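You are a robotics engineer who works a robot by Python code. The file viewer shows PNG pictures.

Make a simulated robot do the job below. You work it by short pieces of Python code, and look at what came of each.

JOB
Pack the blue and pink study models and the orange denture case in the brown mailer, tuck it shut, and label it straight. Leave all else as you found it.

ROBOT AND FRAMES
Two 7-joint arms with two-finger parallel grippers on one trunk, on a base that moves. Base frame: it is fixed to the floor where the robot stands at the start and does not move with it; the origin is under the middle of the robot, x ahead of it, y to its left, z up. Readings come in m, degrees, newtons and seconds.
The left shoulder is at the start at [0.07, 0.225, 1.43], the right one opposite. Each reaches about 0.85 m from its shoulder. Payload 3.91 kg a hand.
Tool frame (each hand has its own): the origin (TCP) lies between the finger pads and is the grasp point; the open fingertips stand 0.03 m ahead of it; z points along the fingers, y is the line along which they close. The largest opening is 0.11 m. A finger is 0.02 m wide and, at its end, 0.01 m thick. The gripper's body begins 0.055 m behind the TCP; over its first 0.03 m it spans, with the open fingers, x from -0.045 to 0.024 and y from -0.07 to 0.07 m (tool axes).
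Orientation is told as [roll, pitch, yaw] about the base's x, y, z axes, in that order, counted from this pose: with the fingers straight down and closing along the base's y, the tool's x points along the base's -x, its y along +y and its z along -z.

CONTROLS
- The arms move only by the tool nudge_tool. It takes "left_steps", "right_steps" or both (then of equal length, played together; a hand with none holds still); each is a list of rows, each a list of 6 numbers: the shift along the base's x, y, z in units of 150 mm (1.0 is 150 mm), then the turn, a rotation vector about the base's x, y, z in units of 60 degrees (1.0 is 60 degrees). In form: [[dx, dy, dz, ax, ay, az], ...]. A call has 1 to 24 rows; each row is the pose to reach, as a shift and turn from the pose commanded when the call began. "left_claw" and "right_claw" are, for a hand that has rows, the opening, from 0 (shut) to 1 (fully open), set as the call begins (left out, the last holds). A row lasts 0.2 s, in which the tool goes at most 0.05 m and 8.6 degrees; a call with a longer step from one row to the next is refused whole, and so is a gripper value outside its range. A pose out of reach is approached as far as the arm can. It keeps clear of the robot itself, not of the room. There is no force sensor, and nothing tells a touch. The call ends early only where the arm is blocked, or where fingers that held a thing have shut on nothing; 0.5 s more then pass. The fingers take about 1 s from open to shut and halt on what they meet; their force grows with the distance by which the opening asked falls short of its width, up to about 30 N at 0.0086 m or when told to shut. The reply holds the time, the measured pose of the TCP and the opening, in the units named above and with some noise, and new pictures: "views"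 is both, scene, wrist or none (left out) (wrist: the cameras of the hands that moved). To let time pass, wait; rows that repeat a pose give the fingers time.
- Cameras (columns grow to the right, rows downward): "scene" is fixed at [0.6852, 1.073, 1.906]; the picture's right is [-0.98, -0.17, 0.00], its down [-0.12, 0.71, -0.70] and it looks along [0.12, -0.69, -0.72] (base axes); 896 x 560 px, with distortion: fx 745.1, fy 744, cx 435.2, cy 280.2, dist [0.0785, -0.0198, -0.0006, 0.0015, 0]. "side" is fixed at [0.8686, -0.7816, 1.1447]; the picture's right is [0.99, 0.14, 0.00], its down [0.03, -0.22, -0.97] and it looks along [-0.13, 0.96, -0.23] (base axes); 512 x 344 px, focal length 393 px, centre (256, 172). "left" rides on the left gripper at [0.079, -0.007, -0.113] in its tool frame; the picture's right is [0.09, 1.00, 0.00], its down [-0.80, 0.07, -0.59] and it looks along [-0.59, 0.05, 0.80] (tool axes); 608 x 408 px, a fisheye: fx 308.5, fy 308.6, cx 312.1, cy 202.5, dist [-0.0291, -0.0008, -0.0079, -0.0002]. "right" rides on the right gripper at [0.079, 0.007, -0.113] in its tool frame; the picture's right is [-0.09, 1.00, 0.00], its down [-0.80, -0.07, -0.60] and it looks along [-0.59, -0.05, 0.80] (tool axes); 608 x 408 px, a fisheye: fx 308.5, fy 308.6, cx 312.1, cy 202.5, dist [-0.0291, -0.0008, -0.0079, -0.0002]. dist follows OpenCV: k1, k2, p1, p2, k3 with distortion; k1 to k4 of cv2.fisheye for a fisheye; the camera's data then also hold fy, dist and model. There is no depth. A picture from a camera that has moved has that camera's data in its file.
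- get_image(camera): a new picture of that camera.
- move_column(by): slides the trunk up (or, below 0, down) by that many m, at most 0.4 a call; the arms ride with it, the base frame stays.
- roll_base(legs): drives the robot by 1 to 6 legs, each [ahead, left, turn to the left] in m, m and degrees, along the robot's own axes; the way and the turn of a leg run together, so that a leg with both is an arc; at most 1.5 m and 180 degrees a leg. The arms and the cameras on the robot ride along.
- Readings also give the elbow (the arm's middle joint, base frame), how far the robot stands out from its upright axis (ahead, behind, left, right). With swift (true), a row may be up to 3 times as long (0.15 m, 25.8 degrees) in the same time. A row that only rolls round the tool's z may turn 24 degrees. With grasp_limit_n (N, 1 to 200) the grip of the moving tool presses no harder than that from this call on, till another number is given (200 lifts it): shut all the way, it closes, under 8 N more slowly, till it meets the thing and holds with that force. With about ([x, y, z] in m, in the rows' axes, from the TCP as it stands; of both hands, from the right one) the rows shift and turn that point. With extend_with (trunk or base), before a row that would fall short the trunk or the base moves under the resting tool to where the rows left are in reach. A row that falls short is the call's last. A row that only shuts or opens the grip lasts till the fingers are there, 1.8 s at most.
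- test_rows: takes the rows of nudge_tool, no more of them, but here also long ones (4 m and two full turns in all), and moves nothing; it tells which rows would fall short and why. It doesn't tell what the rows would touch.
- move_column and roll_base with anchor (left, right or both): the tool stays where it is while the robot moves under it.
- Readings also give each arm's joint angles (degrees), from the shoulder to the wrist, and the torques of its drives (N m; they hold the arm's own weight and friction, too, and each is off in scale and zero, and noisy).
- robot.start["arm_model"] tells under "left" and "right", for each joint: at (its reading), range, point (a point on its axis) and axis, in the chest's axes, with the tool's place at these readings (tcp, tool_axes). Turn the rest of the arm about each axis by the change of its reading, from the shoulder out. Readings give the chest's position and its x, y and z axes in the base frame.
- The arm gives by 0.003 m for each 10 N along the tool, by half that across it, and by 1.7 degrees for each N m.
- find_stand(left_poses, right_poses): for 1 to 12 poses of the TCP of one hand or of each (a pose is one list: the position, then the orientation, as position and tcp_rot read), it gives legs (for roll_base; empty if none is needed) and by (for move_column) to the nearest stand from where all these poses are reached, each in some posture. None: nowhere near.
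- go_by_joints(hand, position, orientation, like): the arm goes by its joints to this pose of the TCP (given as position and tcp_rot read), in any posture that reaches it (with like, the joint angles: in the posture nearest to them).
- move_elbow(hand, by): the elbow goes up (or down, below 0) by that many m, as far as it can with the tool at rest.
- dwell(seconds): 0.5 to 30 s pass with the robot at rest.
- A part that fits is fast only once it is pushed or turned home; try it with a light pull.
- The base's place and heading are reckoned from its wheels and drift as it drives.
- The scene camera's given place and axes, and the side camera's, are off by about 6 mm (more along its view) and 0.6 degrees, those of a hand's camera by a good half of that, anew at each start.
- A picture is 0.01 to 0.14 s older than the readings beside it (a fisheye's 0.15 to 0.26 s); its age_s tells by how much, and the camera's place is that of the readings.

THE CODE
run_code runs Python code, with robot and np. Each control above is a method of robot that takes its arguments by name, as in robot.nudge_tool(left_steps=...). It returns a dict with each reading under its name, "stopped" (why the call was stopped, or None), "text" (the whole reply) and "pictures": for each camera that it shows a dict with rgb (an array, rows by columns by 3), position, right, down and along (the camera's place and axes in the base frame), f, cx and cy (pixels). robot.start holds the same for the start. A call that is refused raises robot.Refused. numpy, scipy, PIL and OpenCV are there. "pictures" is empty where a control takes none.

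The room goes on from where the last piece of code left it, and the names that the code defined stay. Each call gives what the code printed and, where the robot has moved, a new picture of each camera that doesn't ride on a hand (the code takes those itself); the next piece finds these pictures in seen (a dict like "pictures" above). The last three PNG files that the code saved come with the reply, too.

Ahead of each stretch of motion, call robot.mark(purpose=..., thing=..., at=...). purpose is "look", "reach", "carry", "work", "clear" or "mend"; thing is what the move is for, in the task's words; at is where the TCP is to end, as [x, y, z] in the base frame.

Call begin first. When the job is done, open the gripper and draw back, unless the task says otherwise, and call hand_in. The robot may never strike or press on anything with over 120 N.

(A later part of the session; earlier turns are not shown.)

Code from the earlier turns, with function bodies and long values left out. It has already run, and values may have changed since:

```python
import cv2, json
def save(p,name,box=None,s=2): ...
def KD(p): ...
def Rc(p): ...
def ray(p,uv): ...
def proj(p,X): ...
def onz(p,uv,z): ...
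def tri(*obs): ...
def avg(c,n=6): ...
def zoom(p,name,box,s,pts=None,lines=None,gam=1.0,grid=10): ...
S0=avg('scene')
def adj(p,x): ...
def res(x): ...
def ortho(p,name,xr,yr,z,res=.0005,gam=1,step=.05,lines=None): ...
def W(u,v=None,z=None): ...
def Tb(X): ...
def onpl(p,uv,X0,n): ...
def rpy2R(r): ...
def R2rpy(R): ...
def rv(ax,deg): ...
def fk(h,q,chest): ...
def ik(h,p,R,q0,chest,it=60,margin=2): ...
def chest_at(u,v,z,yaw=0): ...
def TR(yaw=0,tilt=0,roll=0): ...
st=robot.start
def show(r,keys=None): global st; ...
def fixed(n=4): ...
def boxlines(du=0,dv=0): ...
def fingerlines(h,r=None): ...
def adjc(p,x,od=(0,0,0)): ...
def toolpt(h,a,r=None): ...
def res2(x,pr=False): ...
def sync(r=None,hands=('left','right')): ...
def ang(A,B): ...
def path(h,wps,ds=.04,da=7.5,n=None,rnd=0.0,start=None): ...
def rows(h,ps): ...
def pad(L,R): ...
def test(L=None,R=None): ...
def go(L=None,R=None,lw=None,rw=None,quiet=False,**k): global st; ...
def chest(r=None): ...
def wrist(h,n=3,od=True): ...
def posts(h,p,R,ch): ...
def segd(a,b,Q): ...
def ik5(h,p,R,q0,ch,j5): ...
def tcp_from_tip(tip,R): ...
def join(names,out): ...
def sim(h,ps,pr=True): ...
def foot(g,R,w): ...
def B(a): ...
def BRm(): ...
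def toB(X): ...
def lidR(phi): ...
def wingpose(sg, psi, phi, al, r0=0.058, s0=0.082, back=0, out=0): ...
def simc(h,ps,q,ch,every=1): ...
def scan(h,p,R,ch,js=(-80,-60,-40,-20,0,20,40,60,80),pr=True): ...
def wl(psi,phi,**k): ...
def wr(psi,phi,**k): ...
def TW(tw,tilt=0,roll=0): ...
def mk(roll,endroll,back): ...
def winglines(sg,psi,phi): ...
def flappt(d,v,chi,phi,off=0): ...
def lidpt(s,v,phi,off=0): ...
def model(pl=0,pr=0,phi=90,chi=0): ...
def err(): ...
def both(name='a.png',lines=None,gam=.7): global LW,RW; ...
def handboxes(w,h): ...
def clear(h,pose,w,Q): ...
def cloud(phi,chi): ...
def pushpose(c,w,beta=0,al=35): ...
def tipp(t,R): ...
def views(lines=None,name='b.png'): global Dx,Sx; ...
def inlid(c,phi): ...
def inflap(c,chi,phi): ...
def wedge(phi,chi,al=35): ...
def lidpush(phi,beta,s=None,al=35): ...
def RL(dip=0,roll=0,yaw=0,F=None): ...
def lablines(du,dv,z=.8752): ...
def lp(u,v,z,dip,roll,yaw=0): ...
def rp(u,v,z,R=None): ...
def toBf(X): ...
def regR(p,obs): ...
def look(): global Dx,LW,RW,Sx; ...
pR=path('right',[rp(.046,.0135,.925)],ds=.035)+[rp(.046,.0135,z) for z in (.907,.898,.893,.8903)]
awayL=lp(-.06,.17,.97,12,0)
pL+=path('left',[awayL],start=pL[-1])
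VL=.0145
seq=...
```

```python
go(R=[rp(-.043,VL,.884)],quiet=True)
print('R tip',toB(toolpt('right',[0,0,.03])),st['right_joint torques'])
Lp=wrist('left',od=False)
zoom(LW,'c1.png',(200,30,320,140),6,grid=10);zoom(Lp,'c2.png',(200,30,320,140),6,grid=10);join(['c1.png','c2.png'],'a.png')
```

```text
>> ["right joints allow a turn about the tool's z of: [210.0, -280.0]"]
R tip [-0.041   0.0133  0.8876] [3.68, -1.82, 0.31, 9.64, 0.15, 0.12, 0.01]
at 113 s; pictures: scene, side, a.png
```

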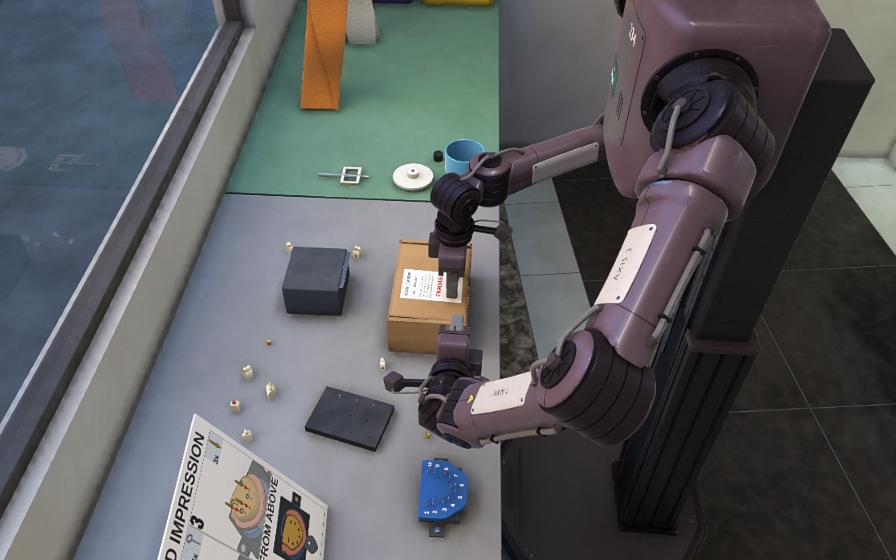

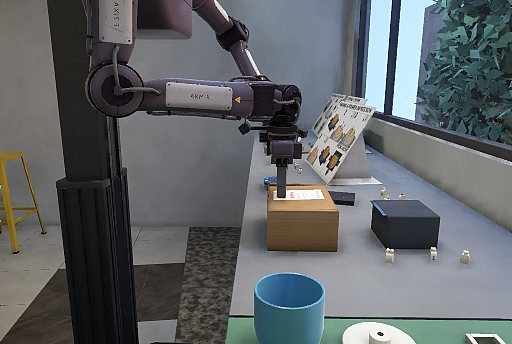

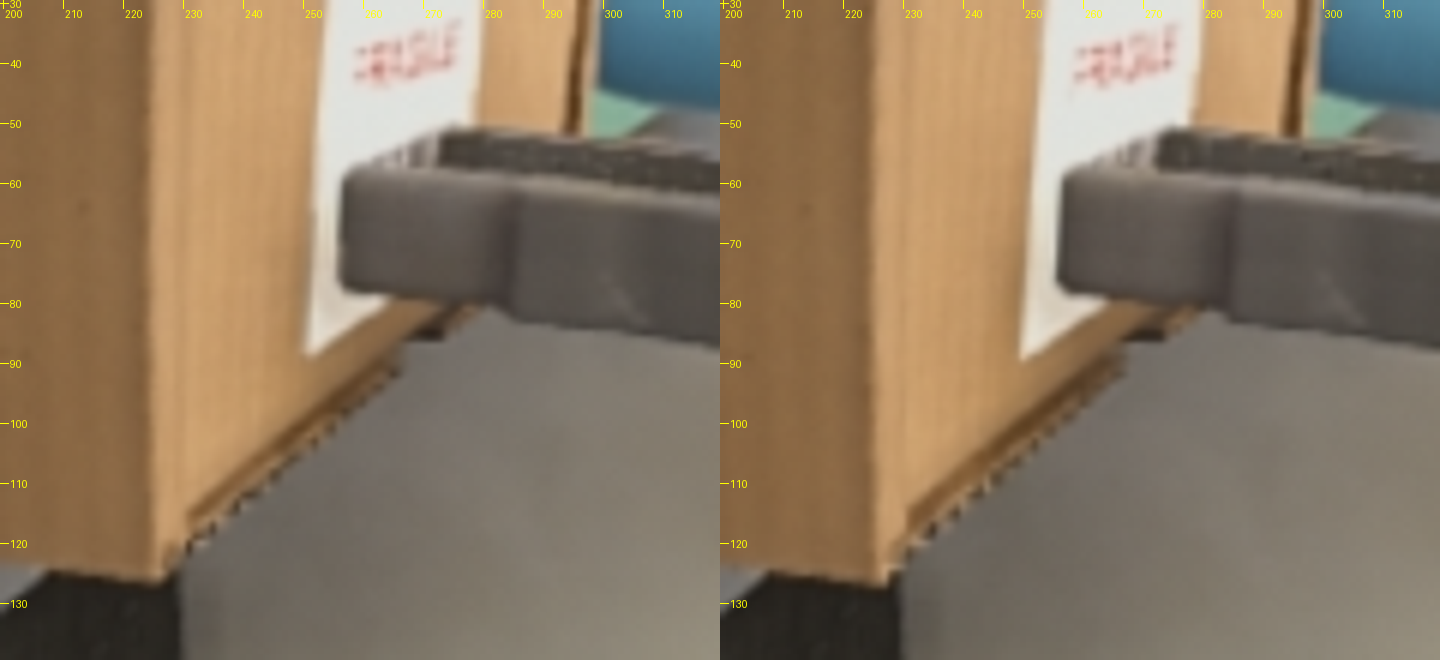

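```python
endR=rp(-.05,-.04,1.01,TW(0,12))
pR=[rp(-.043,VL,.895)];pR+=path('right',[rp(-.045,.005,.94,TW(0,3)),endR],start=pR[0],rnd=.5)
pL=path('left',[lp(-.07,.19,1.0,18,0)],n=len(pR))
robot.mark(purpose='clear',thing='brown mailer',at=list(map(float,endR[0])))
if test(pL,pR):
    go(pL[:1],pR[:1],quiet=True);go(pL[1:],pR[1:],lw=.11,rw=.11)
r=robot.dwell(seconds=2);st=r
Sx,Dx=fixed(6);RW=wrist('right',od=False);LW=wrist('left',od=False)
ortho(RW,'c1.png',(.74,.97),(-.05,.25),.89,res=.0004,step=.05);ortho(Sx,'c2.png',(.74,.97),(-.05,.25),.89,res=.0004,step=.05);join(['c1.png','c2.png'],'a.png')
zoom(Dx,'c1.png',(250,165,350,260),8,gam=.8);zoom(LW,'c2.png',(150,0,340,190),4);join(['c1.png','c2.png'],'b.png')
zoom(S0,'c1.png',(150,100,510,560),2.2,grid=0);zoom(Sx,'c2.png',(150,100,510,560),2.2,grid=0);join(['c1.png','c2.png'],'c.png')
a=ortho(RW,None,(.74,.97),(-.05,.25),.89,res=.0003);hsv=cv2.cvtColor(a,cv2.COLOR_RGB2HSV)
def rect(m):
    n,lab,stt,cen=cv2.connectedComponentsWithStats(m.astype(np.uint8));return n,lab
brown=((hsv[...,1]>60)&(hsv[...,2]>150)).astype(np.uint8)
cs_,_=cv2.findContours(brown,cv2.RETR_LIST,cv2.CHAIN_APPROX_NONE)
for c in sorted(cs_,key=cv2.contourArea)[::-1][:2]:
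    (x,y),(w_,h_),an=cv2.minAreaRect(c);print('rect centre',round(.97-y*.0003,4),round(.25-x*.0003,4),'size',round(w_*.0003,4),round(h_*.0003,4),'angle',round(an,2))
```

```text
TEST 5 every row is in reach
>> ["left joints allow a turn about the tool's z of: [140.0, -270.0]", "right joints allow a turn about the tool's z of: [200.0, -270.0]"]
>> ["left joints allow a turn about the tool's z of: [130.0, -270.0]", "right joints allow a turn about the tool's z of: [170.0, -20.0]"]
stopped: None t 115.4 base [0.4547, 0.1176, 6.8] chest z 1.4316
left T [-0.0568  0.2271  1.0083] rot [72.4, -0.3, -174.1] w 0.1099 q [53.0, 67.0, -109.5, 98.8, -5.3, 45.6, -58.4] elb [-0.217  0.569  1.346]
right T [-0.0458 -0.0325  1.0424] rot [0.0, -11.9, 5.8] w 0.11 q [-18.7, 10.7, -21.0, 128.1, -20.2, -96.3, 44.7] elb [-0.39  -0.199  1.147]
rect centre 0.8559 0.0939 size 0.1475 0.2134 angle 83.1
rect centre 0.8568 0.111 size 0.1292 0.0814 angle 83.05
at 117 s; pictures: scene, side, a.png, b.png, c.png
```

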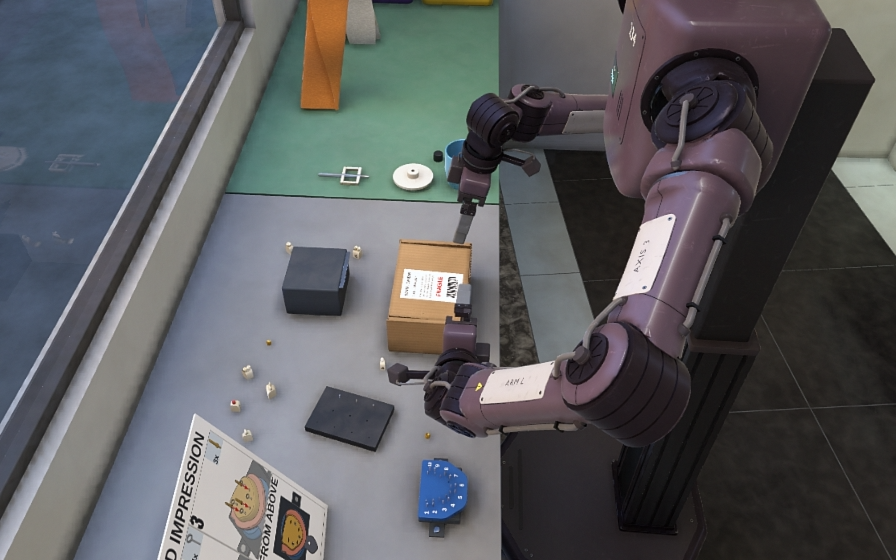

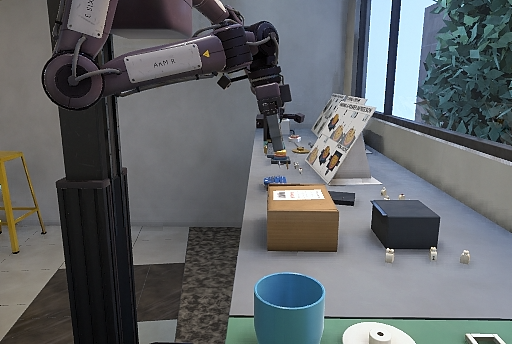

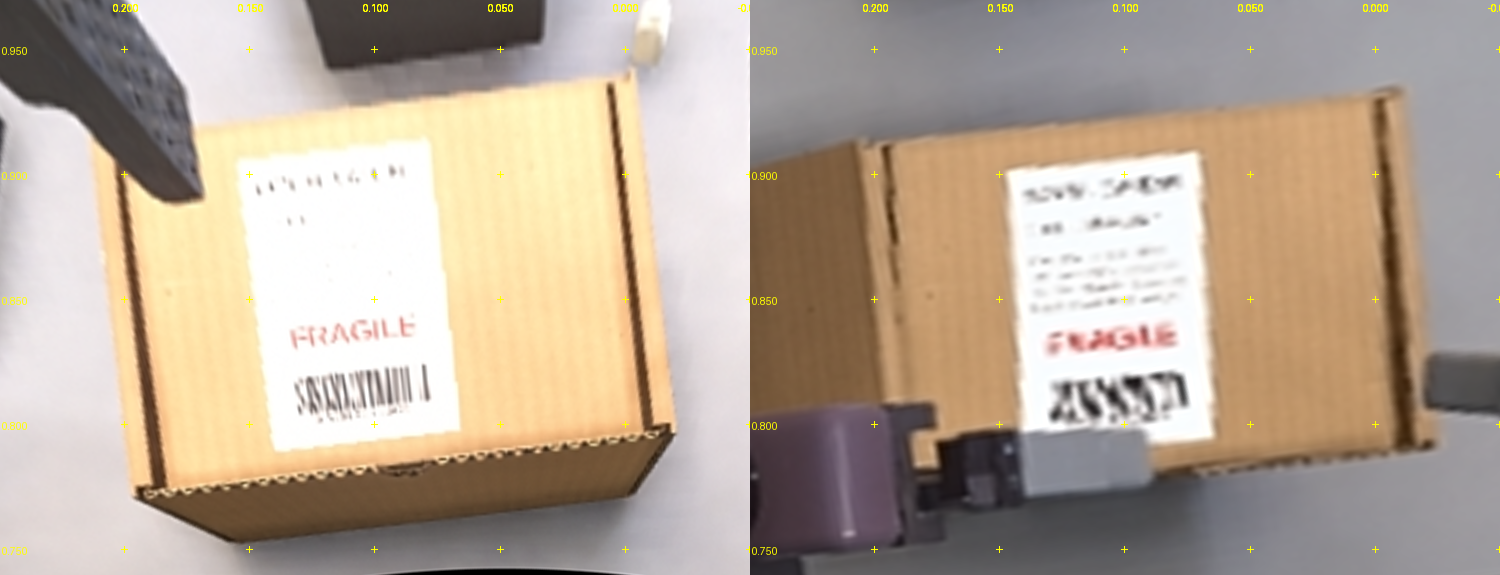

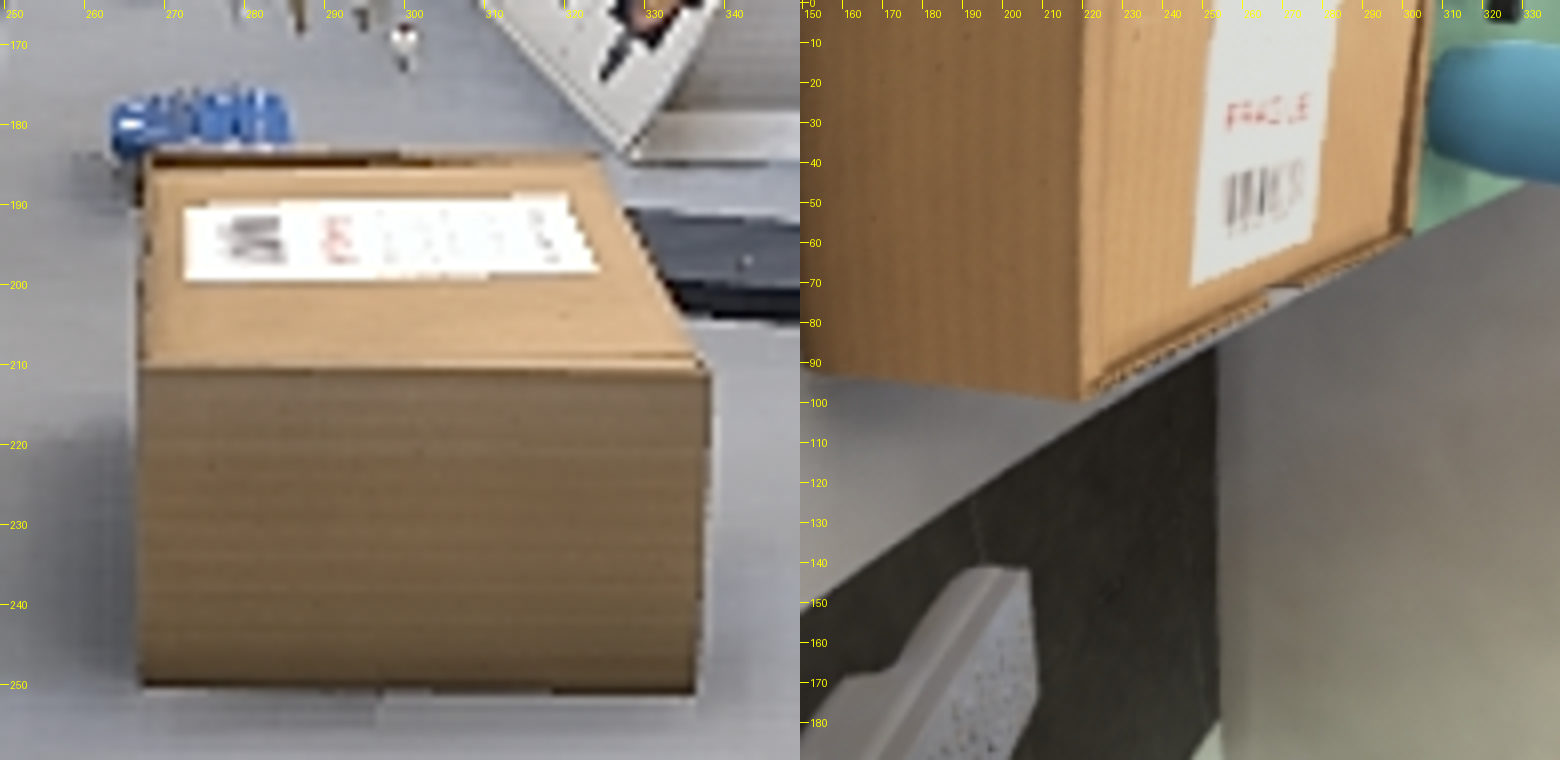

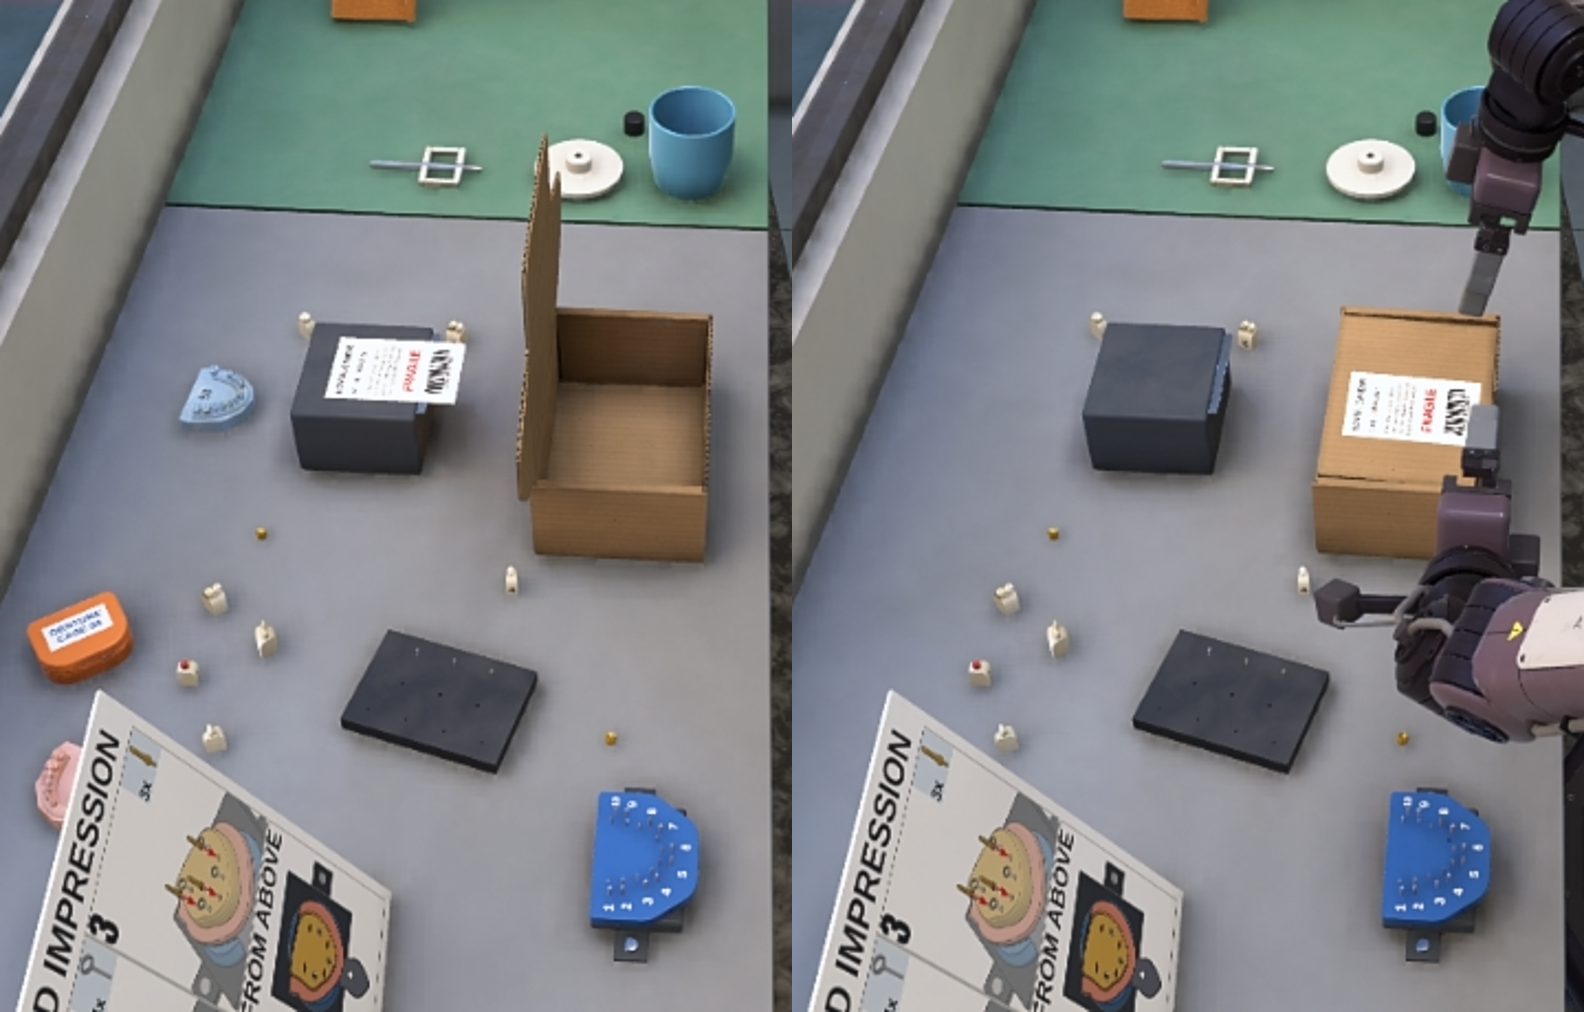

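Request:
hand_in()

```text
Handed in.
```

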